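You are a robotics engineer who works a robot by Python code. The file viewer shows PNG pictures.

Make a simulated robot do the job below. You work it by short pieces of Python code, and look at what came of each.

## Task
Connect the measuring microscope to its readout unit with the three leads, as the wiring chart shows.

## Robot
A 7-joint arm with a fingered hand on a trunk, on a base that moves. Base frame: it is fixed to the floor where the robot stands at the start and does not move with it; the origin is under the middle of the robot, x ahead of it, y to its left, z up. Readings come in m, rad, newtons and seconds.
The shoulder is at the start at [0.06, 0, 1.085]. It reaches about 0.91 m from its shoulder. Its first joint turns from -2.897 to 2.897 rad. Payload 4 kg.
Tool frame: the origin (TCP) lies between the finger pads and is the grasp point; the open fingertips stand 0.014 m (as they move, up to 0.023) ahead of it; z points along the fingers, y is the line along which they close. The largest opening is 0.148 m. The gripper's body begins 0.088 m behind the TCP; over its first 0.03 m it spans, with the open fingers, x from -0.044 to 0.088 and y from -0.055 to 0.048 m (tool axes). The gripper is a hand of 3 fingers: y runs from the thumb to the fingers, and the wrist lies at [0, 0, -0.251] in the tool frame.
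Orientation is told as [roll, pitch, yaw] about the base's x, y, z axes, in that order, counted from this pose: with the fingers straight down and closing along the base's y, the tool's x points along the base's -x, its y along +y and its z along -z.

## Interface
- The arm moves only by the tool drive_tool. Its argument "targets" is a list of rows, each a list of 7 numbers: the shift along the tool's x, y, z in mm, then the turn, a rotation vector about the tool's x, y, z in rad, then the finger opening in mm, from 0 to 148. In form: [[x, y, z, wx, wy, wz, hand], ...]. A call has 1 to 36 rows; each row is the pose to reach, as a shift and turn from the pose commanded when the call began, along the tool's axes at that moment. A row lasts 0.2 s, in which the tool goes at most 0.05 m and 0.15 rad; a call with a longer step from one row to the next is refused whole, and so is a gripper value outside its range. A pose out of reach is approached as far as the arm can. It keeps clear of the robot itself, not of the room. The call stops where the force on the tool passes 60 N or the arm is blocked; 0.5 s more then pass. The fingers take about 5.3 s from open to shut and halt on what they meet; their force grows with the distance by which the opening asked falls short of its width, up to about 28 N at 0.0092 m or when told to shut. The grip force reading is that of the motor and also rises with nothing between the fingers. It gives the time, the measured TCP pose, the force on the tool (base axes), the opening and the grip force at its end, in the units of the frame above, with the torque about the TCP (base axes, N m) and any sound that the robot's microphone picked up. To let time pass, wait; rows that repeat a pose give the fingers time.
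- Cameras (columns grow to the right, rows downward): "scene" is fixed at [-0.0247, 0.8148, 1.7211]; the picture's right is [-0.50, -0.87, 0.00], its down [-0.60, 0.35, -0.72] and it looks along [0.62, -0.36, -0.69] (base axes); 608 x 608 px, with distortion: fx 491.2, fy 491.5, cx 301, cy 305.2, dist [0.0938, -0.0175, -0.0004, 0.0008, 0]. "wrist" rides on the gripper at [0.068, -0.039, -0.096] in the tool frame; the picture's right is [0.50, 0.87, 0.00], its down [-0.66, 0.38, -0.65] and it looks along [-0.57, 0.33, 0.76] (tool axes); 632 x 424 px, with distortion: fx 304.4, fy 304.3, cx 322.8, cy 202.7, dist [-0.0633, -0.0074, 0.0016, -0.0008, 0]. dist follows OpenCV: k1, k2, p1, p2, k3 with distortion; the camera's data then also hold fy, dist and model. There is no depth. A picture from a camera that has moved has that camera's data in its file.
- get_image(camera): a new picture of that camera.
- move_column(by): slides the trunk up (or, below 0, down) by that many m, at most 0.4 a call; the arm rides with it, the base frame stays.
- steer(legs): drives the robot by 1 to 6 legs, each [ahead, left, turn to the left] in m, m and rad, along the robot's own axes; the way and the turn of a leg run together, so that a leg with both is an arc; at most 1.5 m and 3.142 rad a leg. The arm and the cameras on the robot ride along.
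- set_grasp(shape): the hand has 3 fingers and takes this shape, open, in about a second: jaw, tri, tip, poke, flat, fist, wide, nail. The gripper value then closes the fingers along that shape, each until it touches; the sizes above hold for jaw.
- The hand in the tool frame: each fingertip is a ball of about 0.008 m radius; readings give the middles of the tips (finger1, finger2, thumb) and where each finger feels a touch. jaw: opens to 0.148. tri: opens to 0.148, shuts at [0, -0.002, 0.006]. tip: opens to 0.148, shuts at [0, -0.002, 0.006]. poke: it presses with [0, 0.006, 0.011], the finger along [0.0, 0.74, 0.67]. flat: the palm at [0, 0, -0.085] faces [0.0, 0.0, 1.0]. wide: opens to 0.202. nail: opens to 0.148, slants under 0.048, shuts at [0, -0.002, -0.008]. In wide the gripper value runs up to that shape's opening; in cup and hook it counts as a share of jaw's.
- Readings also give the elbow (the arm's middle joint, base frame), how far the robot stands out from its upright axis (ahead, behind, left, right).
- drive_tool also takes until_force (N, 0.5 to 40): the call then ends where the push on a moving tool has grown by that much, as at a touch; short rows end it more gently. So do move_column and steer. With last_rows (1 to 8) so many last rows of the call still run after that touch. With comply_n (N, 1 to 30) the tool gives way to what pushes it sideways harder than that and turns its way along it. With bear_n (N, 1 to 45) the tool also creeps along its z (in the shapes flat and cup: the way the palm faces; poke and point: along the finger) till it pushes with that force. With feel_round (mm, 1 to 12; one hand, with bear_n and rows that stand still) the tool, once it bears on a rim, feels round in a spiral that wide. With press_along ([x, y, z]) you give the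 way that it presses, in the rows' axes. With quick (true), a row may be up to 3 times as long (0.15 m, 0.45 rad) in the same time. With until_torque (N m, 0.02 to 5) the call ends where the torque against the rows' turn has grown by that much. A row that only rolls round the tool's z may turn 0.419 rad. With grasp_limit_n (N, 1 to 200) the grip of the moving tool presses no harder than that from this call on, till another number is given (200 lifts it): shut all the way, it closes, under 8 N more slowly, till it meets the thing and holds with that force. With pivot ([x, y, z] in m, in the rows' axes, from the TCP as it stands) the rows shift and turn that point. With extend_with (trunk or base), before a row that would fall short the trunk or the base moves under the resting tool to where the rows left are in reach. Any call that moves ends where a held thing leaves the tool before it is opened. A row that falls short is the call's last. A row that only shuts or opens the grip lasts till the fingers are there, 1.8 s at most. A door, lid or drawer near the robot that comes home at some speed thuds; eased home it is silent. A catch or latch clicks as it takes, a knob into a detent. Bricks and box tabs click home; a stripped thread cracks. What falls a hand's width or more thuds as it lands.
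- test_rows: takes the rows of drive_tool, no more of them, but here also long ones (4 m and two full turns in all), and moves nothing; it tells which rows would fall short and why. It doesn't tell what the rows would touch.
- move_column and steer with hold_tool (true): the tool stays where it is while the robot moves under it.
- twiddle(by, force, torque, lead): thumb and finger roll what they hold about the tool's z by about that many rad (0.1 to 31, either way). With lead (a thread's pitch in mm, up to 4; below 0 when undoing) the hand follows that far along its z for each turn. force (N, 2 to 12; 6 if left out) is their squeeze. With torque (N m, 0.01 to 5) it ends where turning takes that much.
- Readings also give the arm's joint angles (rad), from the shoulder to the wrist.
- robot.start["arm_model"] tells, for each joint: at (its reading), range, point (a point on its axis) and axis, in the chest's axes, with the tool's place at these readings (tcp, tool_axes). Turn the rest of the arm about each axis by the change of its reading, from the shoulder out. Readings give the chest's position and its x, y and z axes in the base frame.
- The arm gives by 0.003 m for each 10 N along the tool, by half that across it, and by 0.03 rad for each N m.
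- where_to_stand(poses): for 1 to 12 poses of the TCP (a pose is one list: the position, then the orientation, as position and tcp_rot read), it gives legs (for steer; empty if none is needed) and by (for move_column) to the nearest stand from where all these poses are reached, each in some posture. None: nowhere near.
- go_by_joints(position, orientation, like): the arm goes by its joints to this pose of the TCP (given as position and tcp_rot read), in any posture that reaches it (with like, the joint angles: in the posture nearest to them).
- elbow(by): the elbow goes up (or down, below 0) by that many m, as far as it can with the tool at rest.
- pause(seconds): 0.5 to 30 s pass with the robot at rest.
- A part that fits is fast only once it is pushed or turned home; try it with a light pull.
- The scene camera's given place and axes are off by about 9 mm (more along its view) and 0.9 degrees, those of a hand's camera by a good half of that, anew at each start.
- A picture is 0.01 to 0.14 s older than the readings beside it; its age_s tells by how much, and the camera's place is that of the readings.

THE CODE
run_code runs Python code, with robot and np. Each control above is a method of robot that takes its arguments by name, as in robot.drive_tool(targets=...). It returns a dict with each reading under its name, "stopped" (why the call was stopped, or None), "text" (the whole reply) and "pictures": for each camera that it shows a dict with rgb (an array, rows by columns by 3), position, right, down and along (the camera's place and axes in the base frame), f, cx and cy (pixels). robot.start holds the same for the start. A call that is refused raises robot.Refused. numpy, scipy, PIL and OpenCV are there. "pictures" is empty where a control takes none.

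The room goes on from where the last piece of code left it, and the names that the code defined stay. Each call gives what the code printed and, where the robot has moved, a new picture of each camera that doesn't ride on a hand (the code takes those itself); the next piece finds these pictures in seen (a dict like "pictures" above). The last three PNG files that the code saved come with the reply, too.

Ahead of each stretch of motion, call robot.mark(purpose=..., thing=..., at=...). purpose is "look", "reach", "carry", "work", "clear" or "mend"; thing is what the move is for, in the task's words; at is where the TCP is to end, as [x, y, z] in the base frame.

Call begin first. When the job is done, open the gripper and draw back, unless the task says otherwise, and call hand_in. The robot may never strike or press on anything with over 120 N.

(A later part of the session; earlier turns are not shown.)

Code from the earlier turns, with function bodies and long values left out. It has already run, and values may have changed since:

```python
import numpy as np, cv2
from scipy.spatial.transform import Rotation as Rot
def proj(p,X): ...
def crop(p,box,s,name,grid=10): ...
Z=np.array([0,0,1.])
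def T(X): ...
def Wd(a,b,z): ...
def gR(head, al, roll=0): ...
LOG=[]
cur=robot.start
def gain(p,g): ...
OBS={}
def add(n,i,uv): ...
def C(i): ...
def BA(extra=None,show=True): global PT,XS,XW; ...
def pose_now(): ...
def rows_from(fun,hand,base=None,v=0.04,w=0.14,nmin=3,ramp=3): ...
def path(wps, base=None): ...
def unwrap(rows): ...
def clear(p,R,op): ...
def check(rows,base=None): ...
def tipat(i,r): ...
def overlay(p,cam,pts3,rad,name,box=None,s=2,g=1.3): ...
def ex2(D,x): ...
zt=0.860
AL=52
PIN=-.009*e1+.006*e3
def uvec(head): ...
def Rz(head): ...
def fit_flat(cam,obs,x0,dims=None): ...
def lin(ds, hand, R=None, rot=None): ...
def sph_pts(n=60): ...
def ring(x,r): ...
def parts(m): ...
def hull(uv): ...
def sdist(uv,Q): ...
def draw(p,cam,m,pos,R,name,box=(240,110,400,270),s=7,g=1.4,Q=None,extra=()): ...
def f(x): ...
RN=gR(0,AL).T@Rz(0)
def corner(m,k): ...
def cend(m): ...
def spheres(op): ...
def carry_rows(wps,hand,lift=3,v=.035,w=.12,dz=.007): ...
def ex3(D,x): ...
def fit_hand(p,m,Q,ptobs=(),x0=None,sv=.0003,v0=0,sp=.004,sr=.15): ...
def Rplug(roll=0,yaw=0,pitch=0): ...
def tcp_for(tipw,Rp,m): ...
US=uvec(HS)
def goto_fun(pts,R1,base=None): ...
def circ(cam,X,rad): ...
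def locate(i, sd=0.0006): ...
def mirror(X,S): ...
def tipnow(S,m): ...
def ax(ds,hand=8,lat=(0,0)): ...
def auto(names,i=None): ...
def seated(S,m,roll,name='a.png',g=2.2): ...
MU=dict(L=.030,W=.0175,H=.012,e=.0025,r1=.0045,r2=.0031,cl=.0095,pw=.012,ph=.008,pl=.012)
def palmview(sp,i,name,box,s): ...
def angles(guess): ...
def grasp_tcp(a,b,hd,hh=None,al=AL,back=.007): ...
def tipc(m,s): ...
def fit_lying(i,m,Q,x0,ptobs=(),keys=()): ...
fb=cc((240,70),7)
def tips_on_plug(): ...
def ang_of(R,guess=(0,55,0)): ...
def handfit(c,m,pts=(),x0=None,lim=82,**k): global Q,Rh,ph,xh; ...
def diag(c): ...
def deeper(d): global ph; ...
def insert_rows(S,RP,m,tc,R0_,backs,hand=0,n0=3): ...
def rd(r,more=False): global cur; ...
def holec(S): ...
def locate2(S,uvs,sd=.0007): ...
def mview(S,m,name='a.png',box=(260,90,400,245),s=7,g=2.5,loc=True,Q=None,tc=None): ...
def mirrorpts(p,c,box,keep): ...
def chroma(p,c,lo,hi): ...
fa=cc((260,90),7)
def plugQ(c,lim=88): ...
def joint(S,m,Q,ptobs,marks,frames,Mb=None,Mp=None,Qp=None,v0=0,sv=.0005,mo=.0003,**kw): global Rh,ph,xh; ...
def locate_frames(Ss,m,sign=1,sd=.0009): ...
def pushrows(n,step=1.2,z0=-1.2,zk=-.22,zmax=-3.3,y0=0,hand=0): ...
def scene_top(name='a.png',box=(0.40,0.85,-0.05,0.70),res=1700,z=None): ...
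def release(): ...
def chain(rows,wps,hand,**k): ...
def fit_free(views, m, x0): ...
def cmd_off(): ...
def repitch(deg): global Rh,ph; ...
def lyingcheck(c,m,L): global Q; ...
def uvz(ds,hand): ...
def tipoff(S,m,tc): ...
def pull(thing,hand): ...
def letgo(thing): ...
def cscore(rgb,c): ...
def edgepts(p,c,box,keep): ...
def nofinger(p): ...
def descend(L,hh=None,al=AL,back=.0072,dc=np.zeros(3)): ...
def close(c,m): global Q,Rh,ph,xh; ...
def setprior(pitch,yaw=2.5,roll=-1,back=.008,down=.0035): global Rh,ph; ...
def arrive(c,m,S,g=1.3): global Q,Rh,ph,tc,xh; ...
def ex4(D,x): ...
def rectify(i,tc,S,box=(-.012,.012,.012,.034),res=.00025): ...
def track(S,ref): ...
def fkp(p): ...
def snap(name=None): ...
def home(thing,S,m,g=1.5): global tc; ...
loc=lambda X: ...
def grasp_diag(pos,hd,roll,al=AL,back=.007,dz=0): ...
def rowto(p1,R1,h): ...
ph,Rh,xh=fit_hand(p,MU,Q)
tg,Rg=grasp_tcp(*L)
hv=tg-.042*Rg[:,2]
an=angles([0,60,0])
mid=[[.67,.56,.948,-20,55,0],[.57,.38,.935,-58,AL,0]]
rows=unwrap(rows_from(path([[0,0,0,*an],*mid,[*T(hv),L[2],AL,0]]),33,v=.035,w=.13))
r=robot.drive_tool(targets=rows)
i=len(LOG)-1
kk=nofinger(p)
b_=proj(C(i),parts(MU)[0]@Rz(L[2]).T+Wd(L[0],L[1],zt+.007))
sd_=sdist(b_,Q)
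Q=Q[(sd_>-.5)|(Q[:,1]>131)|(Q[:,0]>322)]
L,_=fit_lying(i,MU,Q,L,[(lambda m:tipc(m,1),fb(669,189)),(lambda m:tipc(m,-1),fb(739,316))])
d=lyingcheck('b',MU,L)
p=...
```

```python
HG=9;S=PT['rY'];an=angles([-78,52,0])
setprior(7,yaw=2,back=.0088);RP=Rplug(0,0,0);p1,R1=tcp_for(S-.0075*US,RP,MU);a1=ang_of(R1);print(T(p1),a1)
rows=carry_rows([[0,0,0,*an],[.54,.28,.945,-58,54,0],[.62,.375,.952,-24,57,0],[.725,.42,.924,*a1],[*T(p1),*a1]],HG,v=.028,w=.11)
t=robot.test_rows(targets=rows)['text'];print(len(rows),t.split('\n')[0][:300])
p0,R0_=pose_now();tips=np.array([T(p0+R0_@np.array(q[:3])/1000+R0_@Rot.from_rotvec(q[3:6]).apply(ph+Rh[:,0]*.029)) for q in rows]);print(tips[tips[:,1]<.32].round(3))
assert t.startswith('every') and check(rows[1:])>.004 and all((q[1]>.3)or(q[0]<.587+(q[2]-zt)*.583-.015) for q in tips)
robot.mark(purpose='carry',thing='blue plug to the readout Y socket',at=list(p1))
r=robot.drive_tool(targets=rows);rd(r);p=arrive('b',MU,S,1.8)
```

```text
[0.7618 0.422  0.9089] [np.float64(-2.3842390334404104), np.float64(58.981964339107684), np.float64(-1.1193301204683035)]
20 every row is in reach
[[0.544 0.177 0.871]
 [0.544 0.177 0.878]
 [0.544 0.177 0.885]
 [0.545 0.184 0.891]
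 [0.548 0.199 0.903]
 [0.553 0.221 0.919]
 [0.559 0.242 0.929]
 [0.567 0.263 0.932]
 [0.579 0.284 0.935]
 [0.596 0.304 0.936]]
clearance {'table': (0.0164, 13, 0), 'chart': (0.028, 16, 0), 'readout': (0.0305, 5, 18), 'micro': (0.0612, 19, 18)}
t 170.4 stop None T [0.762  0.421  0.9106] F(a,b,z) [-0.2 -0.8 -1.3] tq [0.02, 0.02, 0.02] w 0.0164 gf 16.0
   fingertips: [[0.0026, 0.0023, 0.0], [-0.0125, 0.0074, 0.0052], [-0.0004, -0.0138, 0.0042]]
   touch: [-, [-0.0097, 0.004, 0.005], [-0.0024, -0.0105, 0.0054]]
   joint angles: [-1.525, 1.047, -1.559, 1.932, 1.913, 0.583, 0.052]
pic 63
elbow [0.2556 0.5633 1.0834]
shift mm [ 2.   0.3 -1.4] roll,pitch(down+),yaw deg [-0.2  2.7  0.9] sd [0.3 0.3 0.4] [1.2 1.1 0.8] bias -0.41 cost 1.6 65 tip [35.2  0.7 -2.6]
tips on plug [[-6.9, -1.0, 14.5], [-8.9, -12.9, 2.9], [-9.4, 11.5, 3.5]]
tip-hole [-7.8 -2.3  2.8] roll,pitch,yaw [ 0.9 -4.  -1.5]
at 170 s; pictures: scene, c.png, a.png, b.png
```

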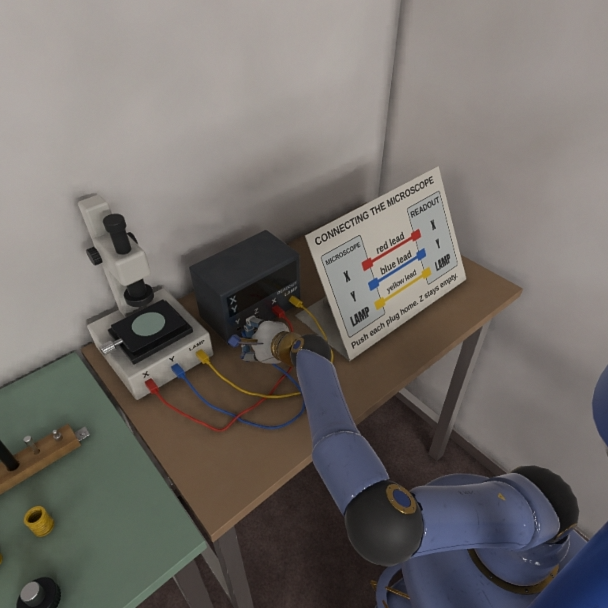

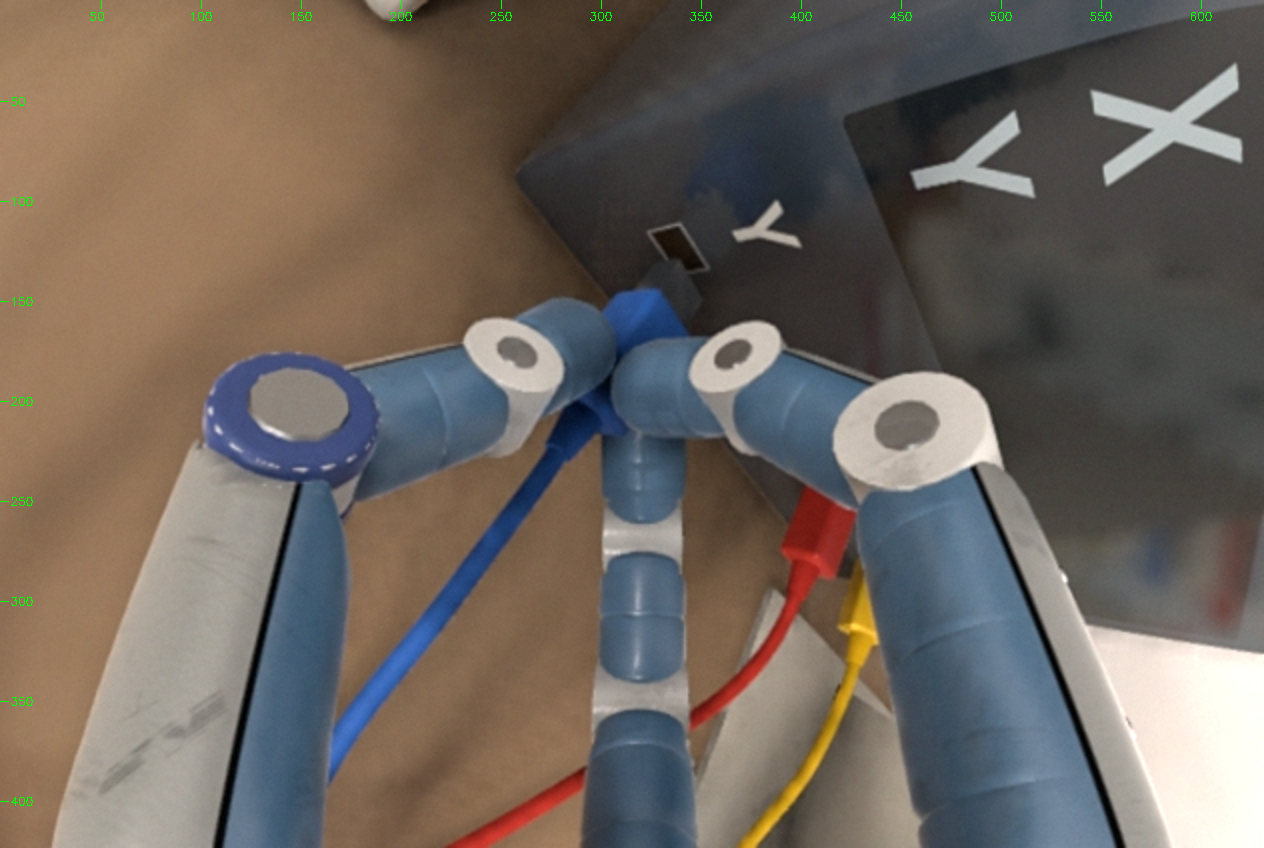

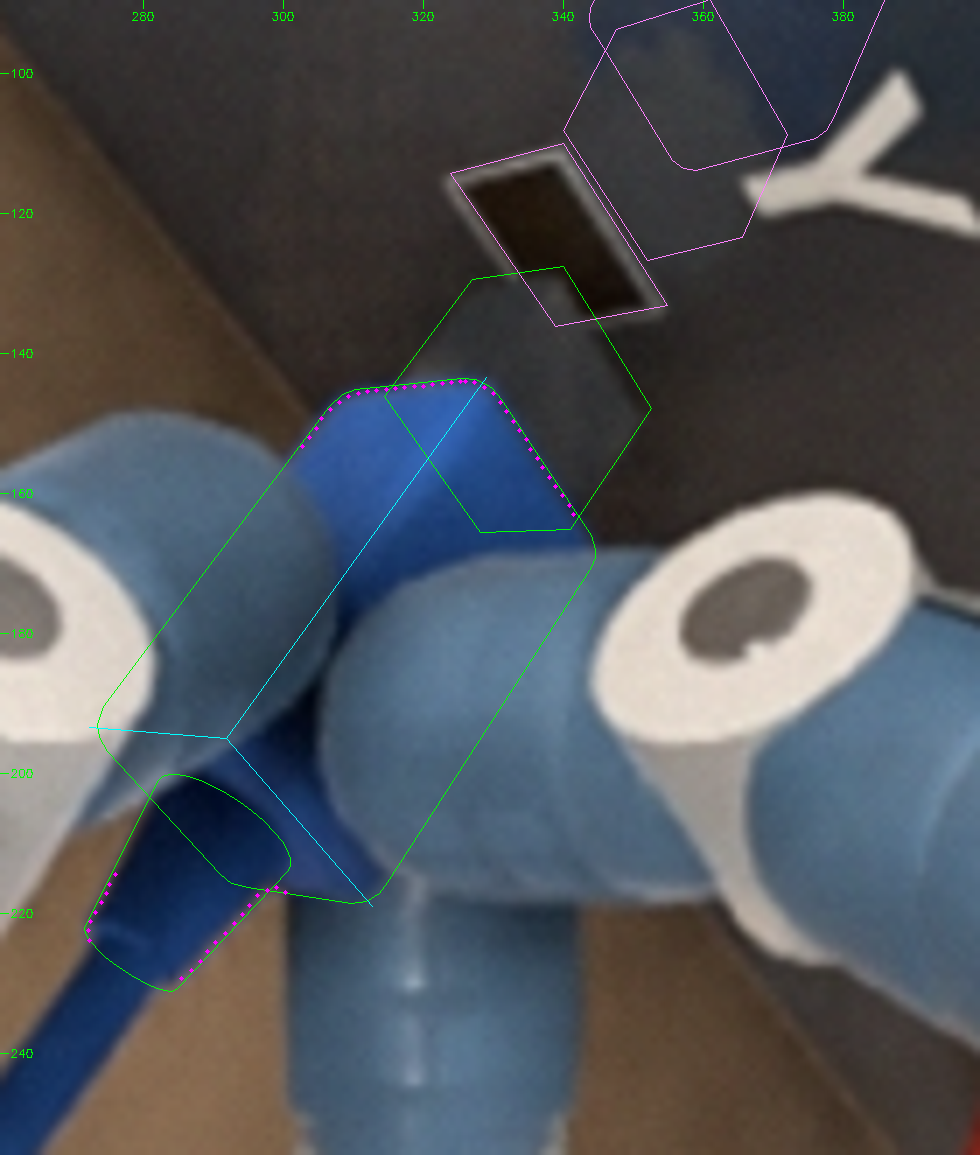

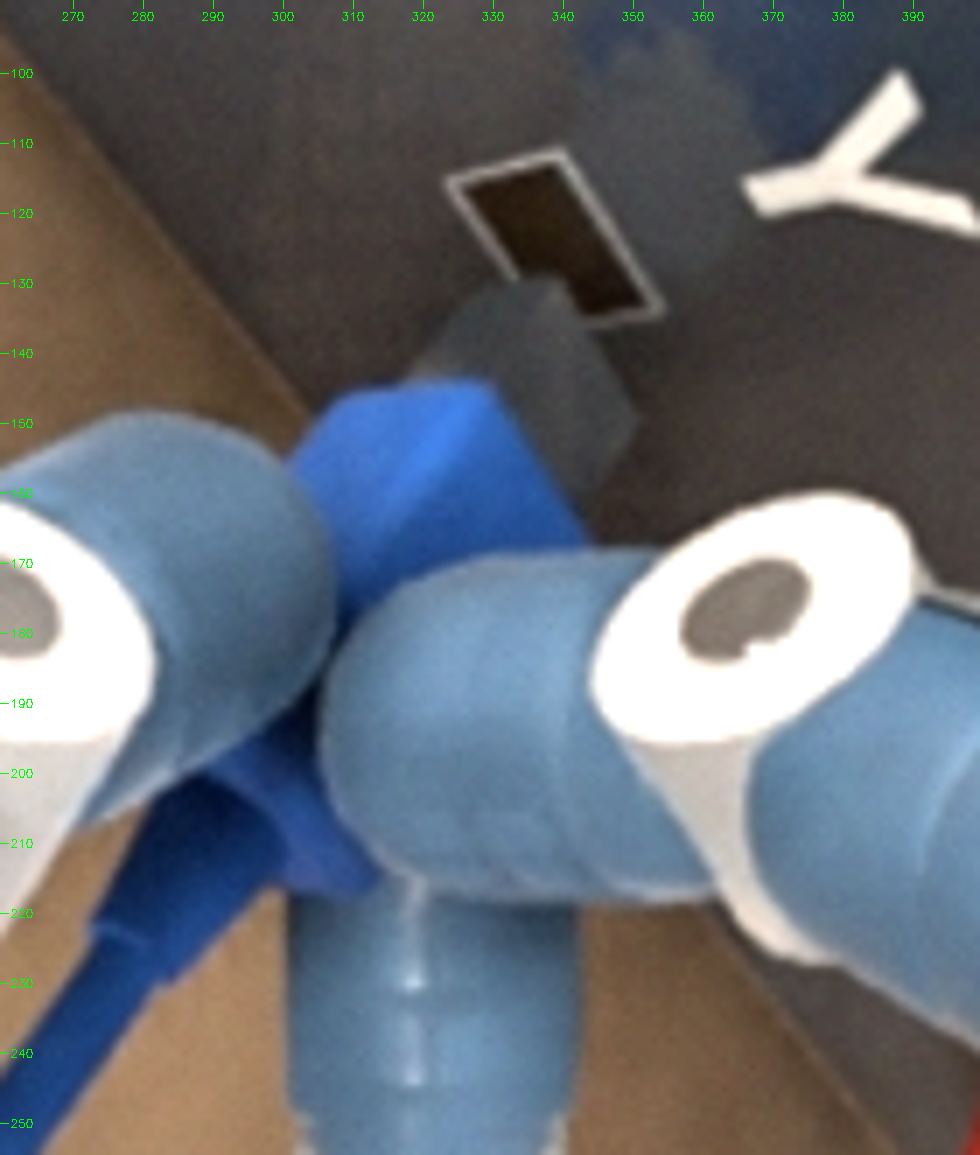

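```python
i=len(LOG)-1
hc=[fa(449,182),fa(560,153),fa(659,311),fa(550,332)];hu=diag(hc);print(hu,proj(C(i),S))
add('rY',i,hu);BA(ex4,show=False);S=PT['rY'];print(T(S),{k:(proj(C(k),S)[0]-uv).round(1).tolist() for k,uv in OBS['rY'].items()})
Qp=[fa(*q) for q in[(425,350),(452,314),(490,287),(540,276),(575,305),(600,348),(628,398),(620,452),(597,486)]]
tc=joint(S,MU,Q,[(cend(MU),fa(130,957))],[(S,hu)],[],Qp=Qp,v0=-.0002,sv=.0004,g=3.2)
print('pinch mid',RN.T@(np.mean(cur['fingertips'][1:],0)-PIN)*1000)
REF=(i,tc.copy())
crop(gain(p,3.2),(320,40,410,140),10,'b.png',10)
```

```text
[338.7501 124.7802] [[339.3515 123.6852]]
XW [-0.001  -0.0058 -0.001   0.0019 -0.0023  0.0075] sd [0.0011 0.0009 0.001  0.0003 0.0005 0.0004]
XS [-0.0023 -0.0089  0.0109  0.0037  0.0076 -0.0049] cost 27.234690800753743 321
[0.805  0.4218 0.8978] {'s': [0.0, -0.0], 0: [0.3, 0.4], 1: [-0.4, -0.4], 2: [0.2, -0.2], 26: [0.2, 0.4], 63: [0.4, -0.6]}
in hand [ 2.3  0.  -1.9] [-0.1  4.1 -0.2] bias -0.1 tcp shift [0.2 0.1 0.2] cost 4.4 76
tips on plug [[-7.5, -0.8, 14.8], [-9.0, -12.7, 3.2], [-10.0, 11.7, 3.7]]
tip-hole [-6.9 -3.   1.9] roll,pitch,yaw [ 1.1 -2.7 -2.5]
pinch mid [ 0.0925 -0.4537  2.2299]
at 170 s; pictures: a.png, b.png
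```

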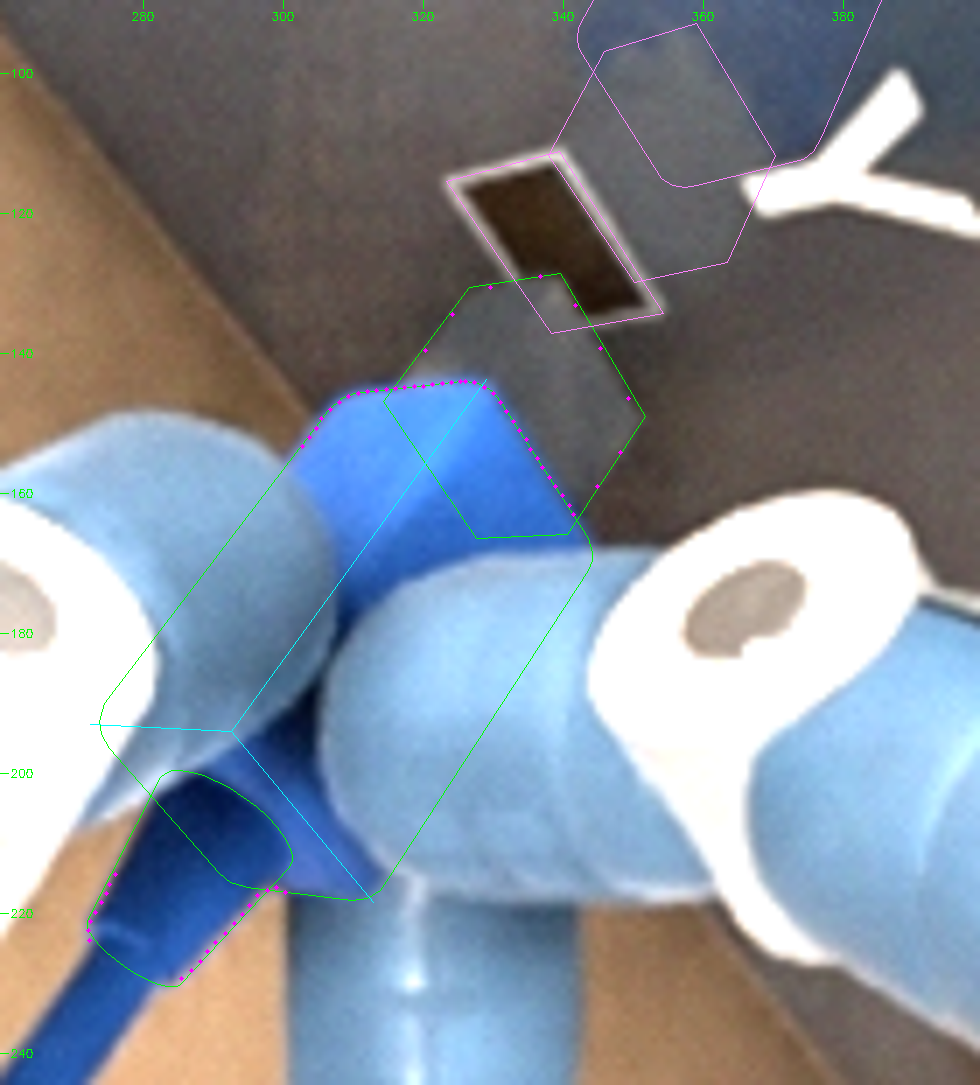

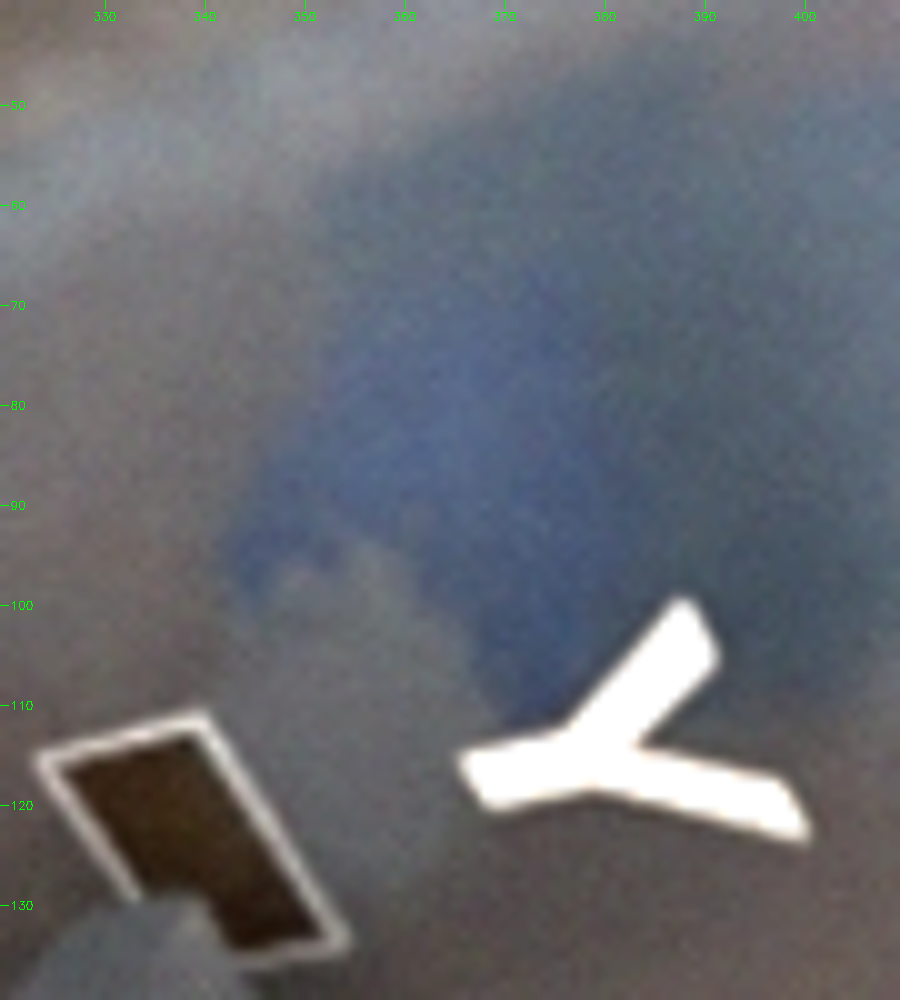

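```python
RP=Rplug(0,-.3,-.3);p1,R1=tcp_for(S-.0037*US+.0002*Z,RP,MU)
rows=rows_from(goto_fun([p1],R1,(tc,p['R'])),HG,(tc,p['R']),v=.003,w=.03,ramp=1,nmin=2)
robot.mark(purpose='work',thing='blue plug into the readout Y socket',at=list(p1+.015*US))
r=robot.drive_tool(targets=rows);rd(r);p=snap()
Qold=Q;Q=plugQ('b');_=fit_hand(p,MU,Q,x0=xh,v0=-.0002);_=fit_hand(p,MU,Qold,x0=xh,v0=-.0002)
t2=locate_frames([S],MU);print(tipoff(S,MU,t2))
tc=mview(S,MU,tc=track(S,REF),g=2.6,Q=Q);crop(gain(p,2.6),(260,90,400,255),7,'b.png',10)
```

```text
t 171.3 stop None T [0.765  0.4227 0.9102] F(a,b,z) [ 0.4 -0.2 -0.9] tq [-0.02, -0.01, -0.01] w 0.0162 gf 17.4
   fingertips: [[0.0008, 0.0003, -0.0007], [-0.0125, 0.0074, 0.0052], [-0.0001, -0.0153, 0.004]]
   touch: [[-0.0028, 0.0003, 0.0072], [-0.0101, 0.0039, 0.0051], [-0.0028, -0.0103, 0.005]]
   joint angles: [-1.492, 1.025, -1.55, 1.894, 1.847, 0.623, 0.051]
pic 64
shift mm [ 2.3 -0.1 -2.7] roll,pitch(down+),yaw deg [0.3 5.4 0.4] sd [0.3 0.3 0.5] [1.2 1.1 0.8] bias -0.25 cost 2.4 64 tip [35.3  0.1 -5.1]
shift mm [ 2.4  0.  -1.9] roll,pitch(down+),yaw deg [-0.2  2.4  1. ] sd [0.3 0.3 0.5] [1.2 1.2 0.8] bias -0.29 cost 1.9 65 tip [35.5  0.5 -3. ]
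frames: shift [ 0.  -0.   0.5] n 16 cost 0.9
[-3.6724  0.4046  1.1616]
track shift [ 0.2 -0.1  0.2] cost 1.8
tip-hole [-3.5  0.3  0.9] roll,pitch,yaw [-0.1 -0.5 -0. ]
at 171 s; pictures: scene, a.png, b.png
```

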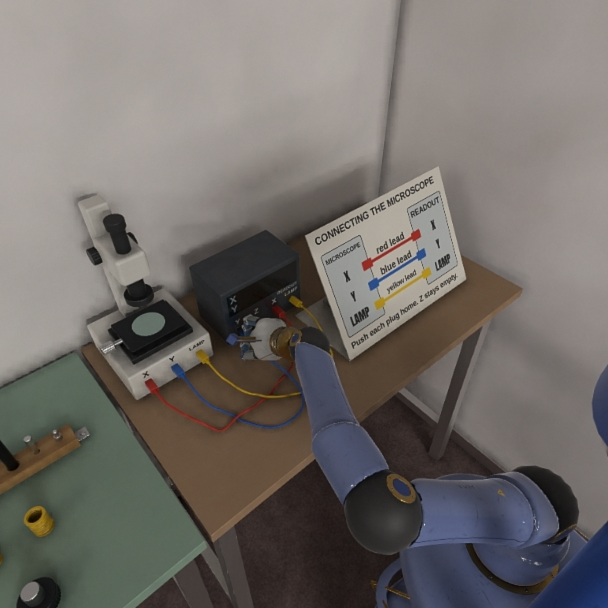

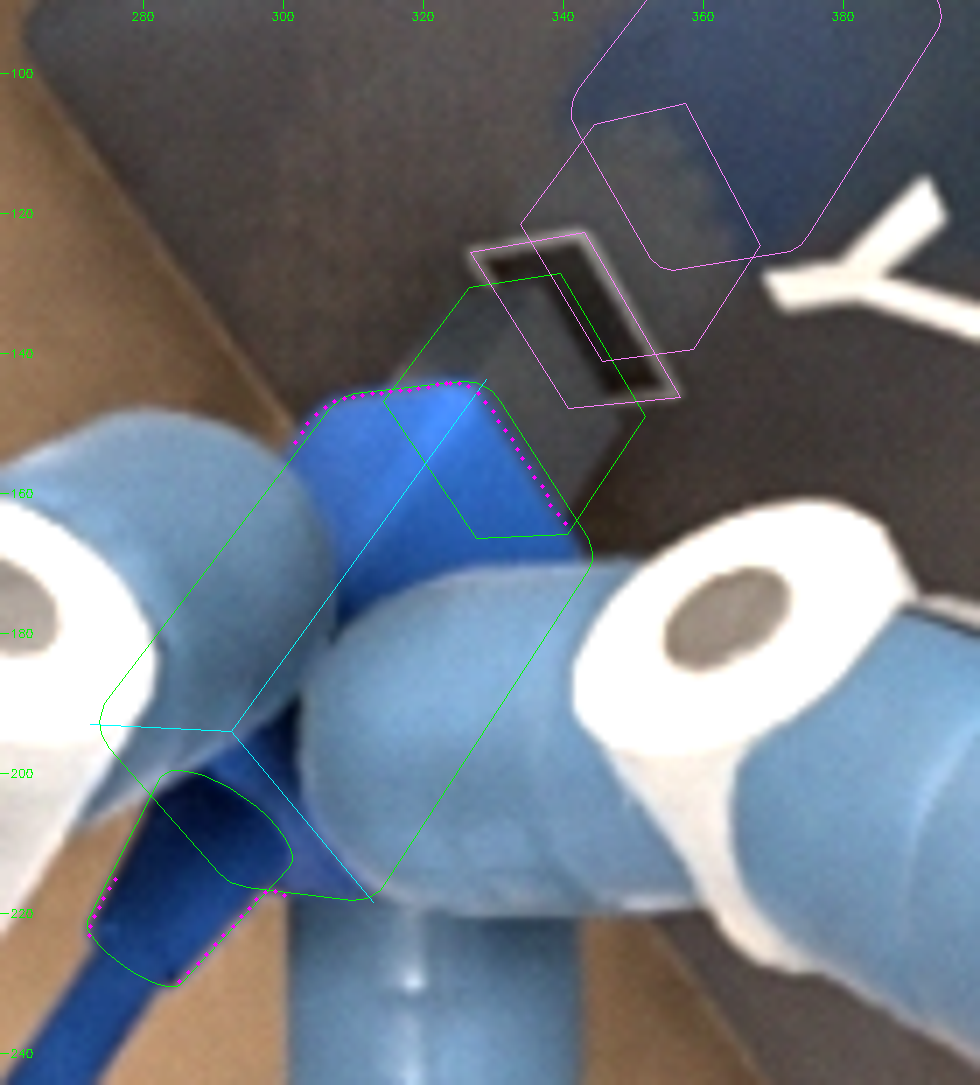

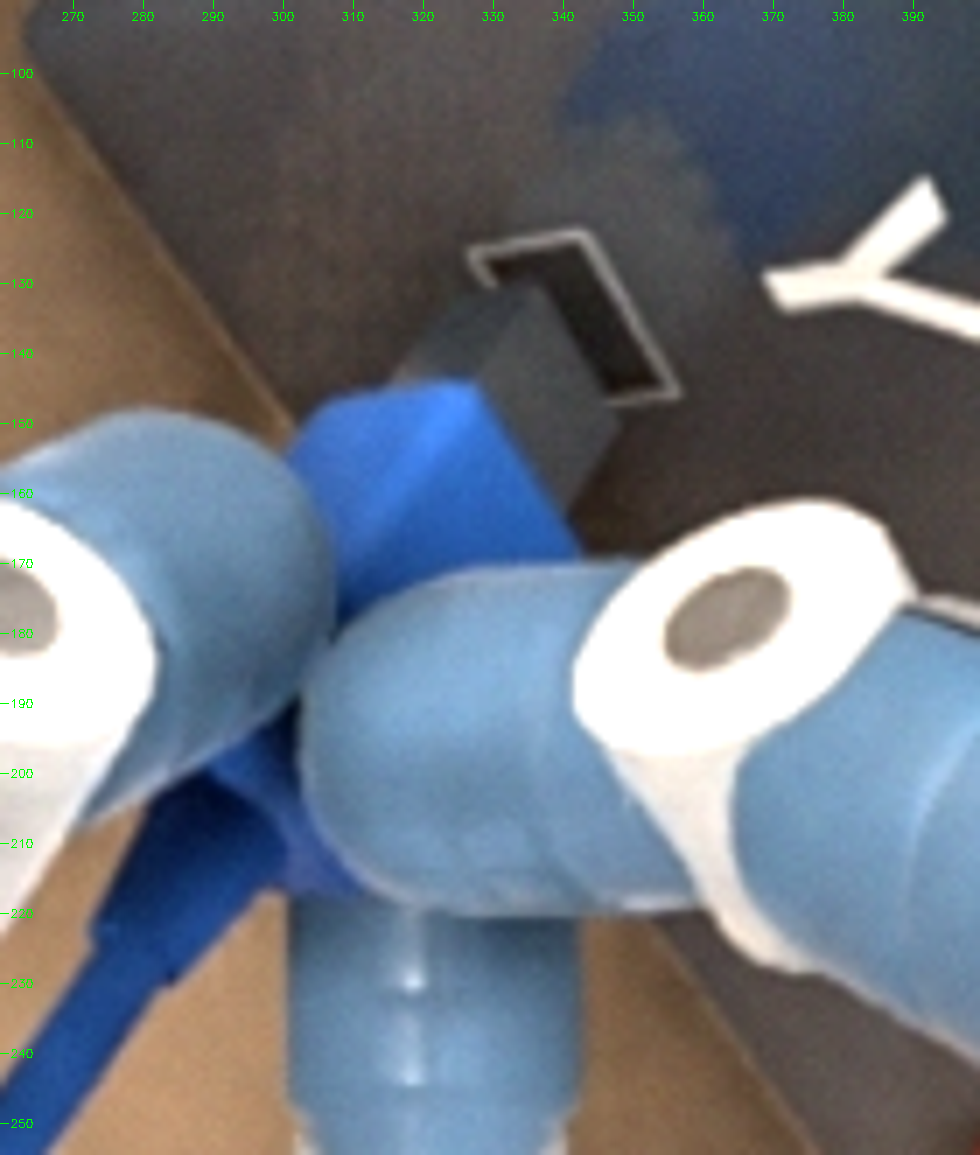

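```python
i=len(LOG)-1
hu2=proj(dict(C(i),position=C(i)['position']+(tc+t2)/2-p['tcp']),S)[0]
Qp=[fa(*q) for q in[(412,353),(436,322),(478,290),(520,281),(560,316),(584,358),(606,398),(602,455),(578,492)]]
tc=joint(S,MU,Q,[(cend(MU),fa(131,960))],[(S,hu2)],[],Qp=Qp,v0=-.0003,sv=.0004,g=2.8)
print('pinch mid',RN.T@(np.mean(cur['fingertips'][1:],0)-PIN)*1000)
for k in(42,44,47,54,56,63,64): print(k,[(RN.T@(np.array(t)-PIN)*1000).round(1).tolist() for t in LOG[k]['rd']['fingertips']],LOG[k]['rd']['grip_force'])
for k in range(15,26): print(k,[(RN.T@(np.array(t)-PIN)*1000).round(1).tolist() for t in LOG[k]['rd']['fingertips']],LOG[k]['rd']['grip_force'],LOG[k]['rd']['grip_width'],T(LOG[k]['tcp']))
dc=cmd_off()
```

```text
in hand [ 2.2 -0.1 -2.7] [ 0.2  6.2 -0.3] bias -0.1 tcp shift [ 0.2 -0.1  0.3] cost 5.5 75
tips on plug [[-10.0, 0.2, 13.6], [-9.1, -12.6, 3.8], [-10.6, 13.3, 3.8]]
tip-hole [-3.5  0.1 -0.9] roll,pitch,yaw [ 0.2  1.7 -0.1]
pinch mid [-0.1372  0.2708  2.0983]
42 [[2.7, -1.2, 12.8], [0.0, -11.8, 2.5], [-0.4, 11.6, 2.5]] 28.5
44 [[2.7, -1.2, 12.8], [0.0, -11.8, 2.5], [-0.4, 11.6, 2.5]] 28.0
47 [[4.3, -0.4, 13.1], [-0.4, -13.1, 3.6], [-0.4, 11.6, 2.5]] 27.9
54 [[5.7, 0.1, 15.4], [0.8, -12.6, 4.9], [-0.9, 12.3, 1.9]] 17.1
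56 [[4.4, 1.2, 14.2], [-0.0, -12.3, 5.8], [-1.1, 13.8, 1.8]] 27.8
63 [[2.9, -0.7, 13.5], [0.5, -12.7, 2.0], [-0.3, 11.8, 2.5]] 16.0
64 [[0.8, 0.1, 11.9], [0.5, -12.7, 2.0], [-0.8, 13.2, 2.2]] 17.4
15 [[2.5, 0.2, 14.4], [1.3, -13.6, 3.9], [-0.5, 12.2, 4.1]] 27.4 0.0201 [ 0.5411 -0.0627  0.8784]
16 [[0.8, -0.3, 14.1], [-1.2, -12.2, 4.0], [-1.2, 12.7, 2.8]] 28.3 0.0211 [0.7638 0.3224 0.9106]
17 [[0.1, -1.1, 13.5], [0.7, -13.2, 3.8], [-0.6, 12.2, 2.2]] 28.0 0.0185 [0.7727 0.3197 0.9116]
18 [[0.3, -0.2, 12.9], [0.7, -13.2, 3.8], [-0.6, 12.2, 2.2]] 28.1 0.0185 [0.7701 0.3181 0.9066]
19 [[-0.4, -1.0, 11.6], [0.7, -13.2, 3.8], [-0.6, 12.2, 2.2]] 28.2 0.0186 [0.7703 0.3195 0.9101]
20 [[1.6, -0.5, 12.7], [0.7, -13.2, 3.8], [-0.6, 12.2, 2.2]] 20.2 0.0185 [0.7668 0.3188 0.9092]
21 [[1.6, -0.5, 12.7], [0.7, -13.2, 3.8], [-0.6, 12.2, 2.2]] 19.8 0.0182 [0.7671 0.3201 0.9112]
22 [[-0.9, -2.2, 12.1], [0.7, -13.2, 3.8], [-0.6, 12.2, 2.2]] 28.2 0.0186 [0.7762 0.3202 0.9126]
23 [[-0.4, -0.5, 13.1], [0.7, -15.2, 4.9], [-0.3, 11.1, 2.7]] 27.5 0.0195 [0.783  0.3199 0.9104]
24 [[-0.4, -0.5, 13.1], [0.7, -15.2, 4.9], [-0.4, 11.2, 2.8]] 27.8 0.0185 [0.7821 0.3193 0.9099]
25 [[18.4, -0.4, 24.7], [-1.5, -20.2, -1.9], [-2.4, 20.0, -1.5]] 0.1 0.0311 [0.7633 0.3237 0.9294]
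commanded minus measured [ 0.0436 -0.2305  0.2532]
at 171 s; pictures: scene, a.png
```

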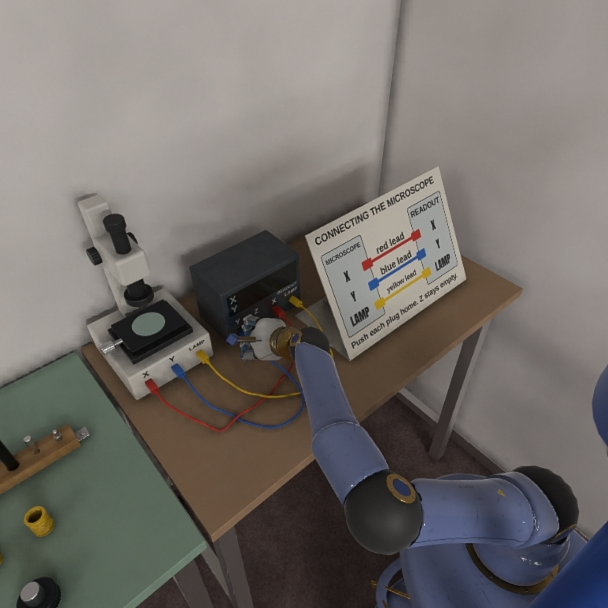

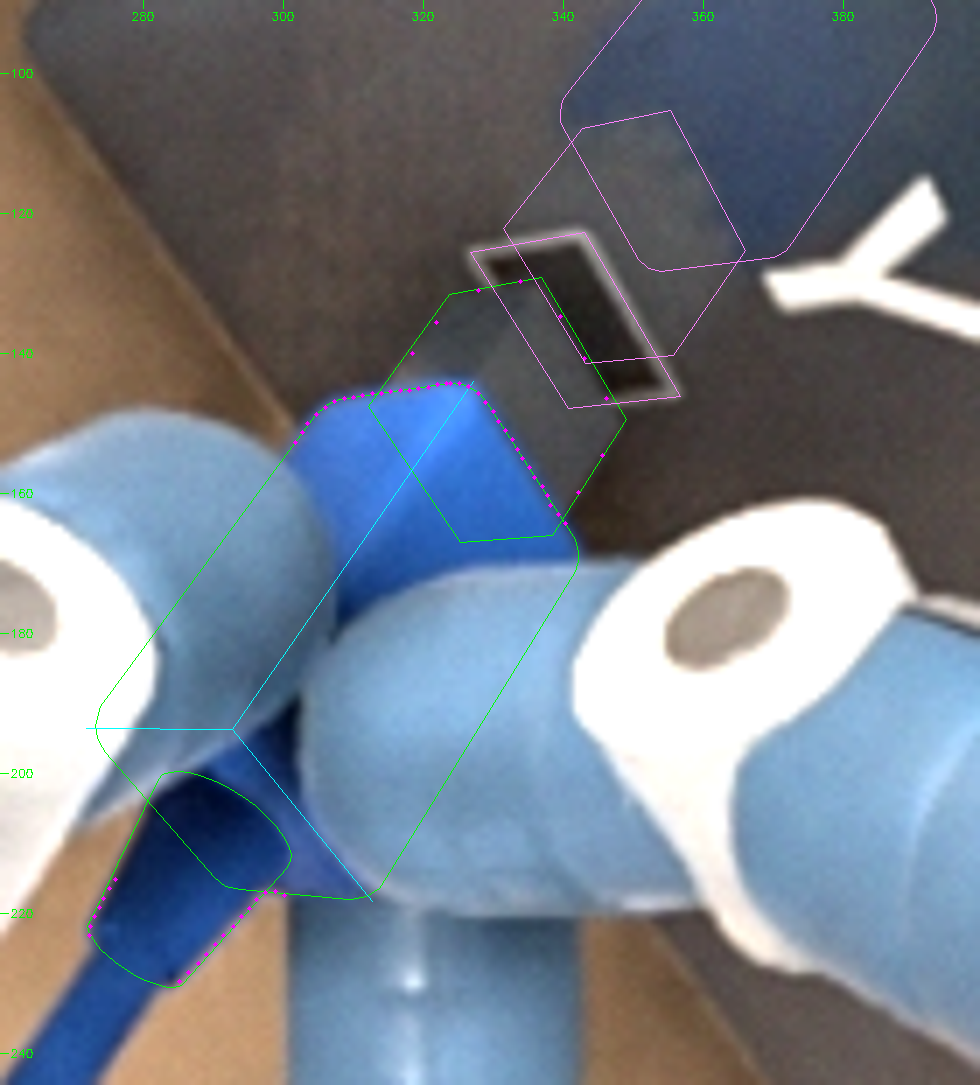

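```python
r=robot.drive_tool(targets=ax(np.arange(.4,18,1.2),HG,(-.1,1.05)),until_force=7);rd(r);p=snap()
Q=plugQ('b');ph,Rh,xh=fit_hand(p,MU,Q,x0=xh,v0=-.0002);tips_on_plug()
tc=mview(S,MU,loc=False,g=2.6)
```

```text
t 174.2 stop stopped in row 12: the force on the tool changed by as much as was asked; the commanded pose now lies on the row's line, as far along as the tool got T [0.7757 0.4222 0.9108] F(a,b,z) [-3.1  0.5  0.8] tq [0.0, 0.01, 0.04] w 0.0164 gf 22.7
   fingertips: [[0.0008, 0.0003, -0.0007], [-0.0116, 0.0079, 0.0041], [-0.0003, -0.0132, 0.0048]]
   touch: [[-0.0024, -0.0011, 0.0069], [-0.0103, 0.0045, 0.0038], [-0.0021, -0.0101, 0.0043]]
   joint angles: [-1.461, 1.04, -1.543, 1.855, 1.838, 0.635, 0.077]
pic 65
shift mm [ 1.9 -0.1 -2.7] roll,pitch(down+),yaw deg [0.5 5.  0.4] sd [0.3 0.3 0.4] [1.2 1.2 0.8] bias -0.17 cost 1.4 62 tip [35.   0.1 -5. ]
tips on plug [[-9.4, 0.4, 13.8], [-9.2, -12.4, 5.5], [-8.9, 11.5, 4.3]]
tip-hole [6.4 0.9 0.2] roll,pitch,yaw [0.5 0.4 0.6]
at 174 s; pictures: scene, a.png
```

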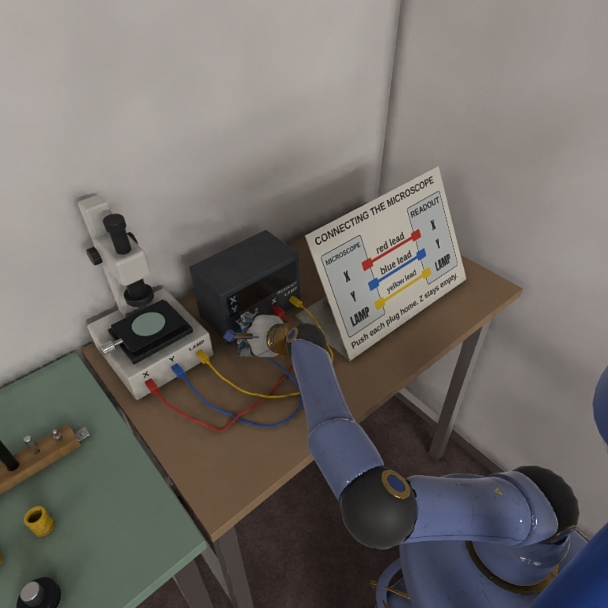

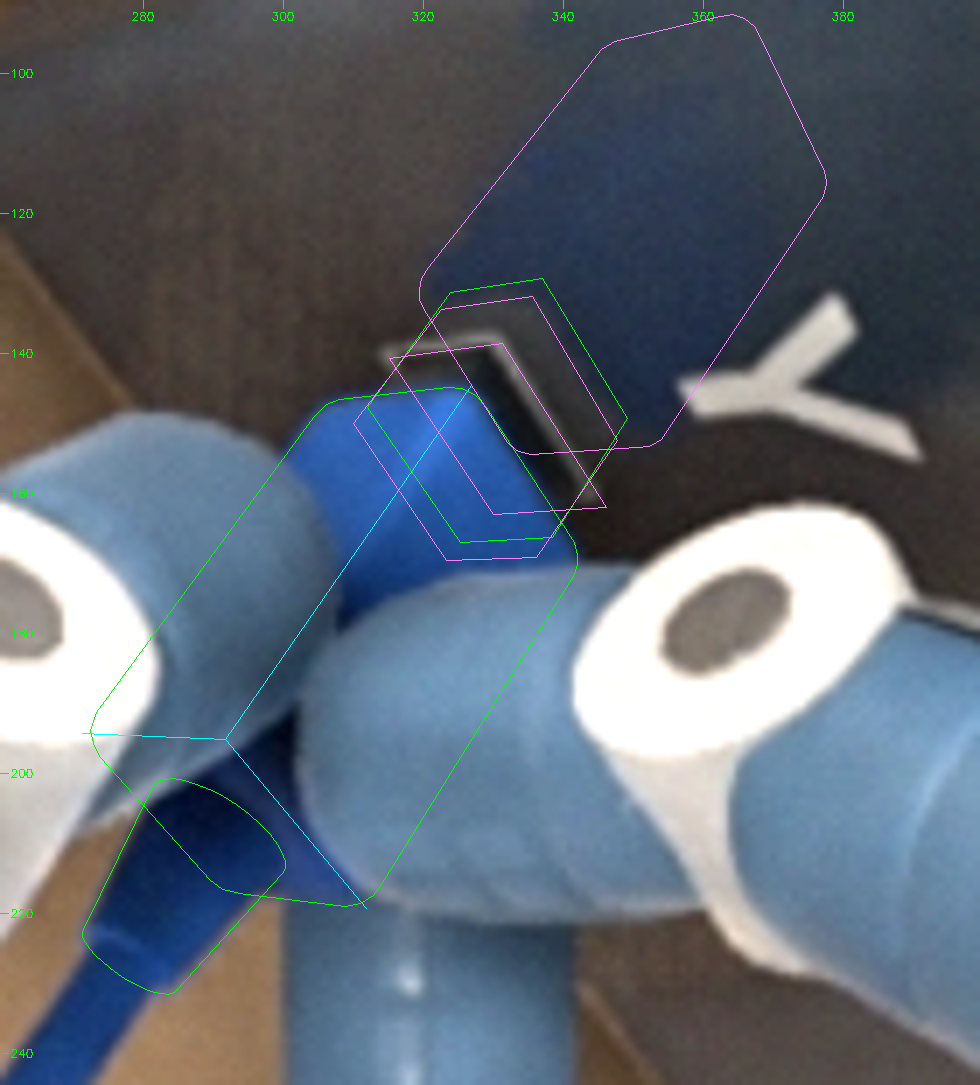

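```python
HG=5.8
ok=home('blue plug in the readout Y socket',S,MU,2.4);print(ok)
sp=scene_top('a.png')
```

```text
t 177.1 stop stopped in row 11: the force on the tool changed by as much as was asked; the commanded pose now lies on the row's line, as far along as the tool got T [0.7812 0.4229 0.9106] F(a,b,z) [-7.2  1.4  3.1] tq [0.02, -0.01, 0.06] w 0.017 gf 27.7
   fingertips: [[0.0008, 0.0003, -0.0007], [-0.012, 0.007, 0.0044], [-0.0003, -0.0132, 0.0048]]
   touch: [[-0.0012, -0.002, 0.0069], [-0.0099, 0.004, 0.0043], [-0.0014, -0.01, 0.0051]]
   joint angles: [-1.442, 1.04, -1.529, 1.838, 1.841, 0.63, 0.075]
   heard: snap
pic 66
tip-hole [11.8  0.7 -0.9] roll,pitch,yaw [0.4 0.4 0.7]
tips on plug [[-9.4, 0.4, 13.8], [-9.4, -11.9, 4.7], [-8.9, 11.5, 4.3]]
t 178.6 stop None T [0.7798 0.4222 0.9097] F(a,b,z) [4.7 2.4 0.8] tq [0.06, -0.07, 0.01] w 0.0172 gf 27.3
   mean force: [4.95, 2.95, 1.4]
   fingertips: [[0.0008, 0.0003, -0.0007], [-0.0118, 0.0075, 0.0036], [-0.0004, -0.0148, 0.0028]]
   touch: [[-0.0009, -0.0017, 0.0084], [-0.0103, 0.0039, 0.0041], [-0.0019, -0.0099, 0.0057]]
   joint angles: [-1.449, 1.038, -1.531, 1.847, 1.85, 0.627, 0.065]
pic 67
tip-hole [10.5  0.8 -0.9] roll,pitch,yaw [0.5 0.3 0.7]
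t 181.7 stop None T [0.757  0.4231 0.9308] F(a,b,z) [-0.2  0.  -0.4] tq [0.02, -0.04, 0.01] w 0.0333 gf 0.2
   fingertips: [[0.0203, 0.0119, 0.0058], [-0.0208, 0.0118, 0.0061], [0.0001, -0.0245, 0.0058]]
   joint angles: [-1.525, 0.986, -1.59, 1.901, 1.778, 0.627, 0.086]
pic 68
True
at 182 s; pictures: scene, d.png, c.png, a.png
```

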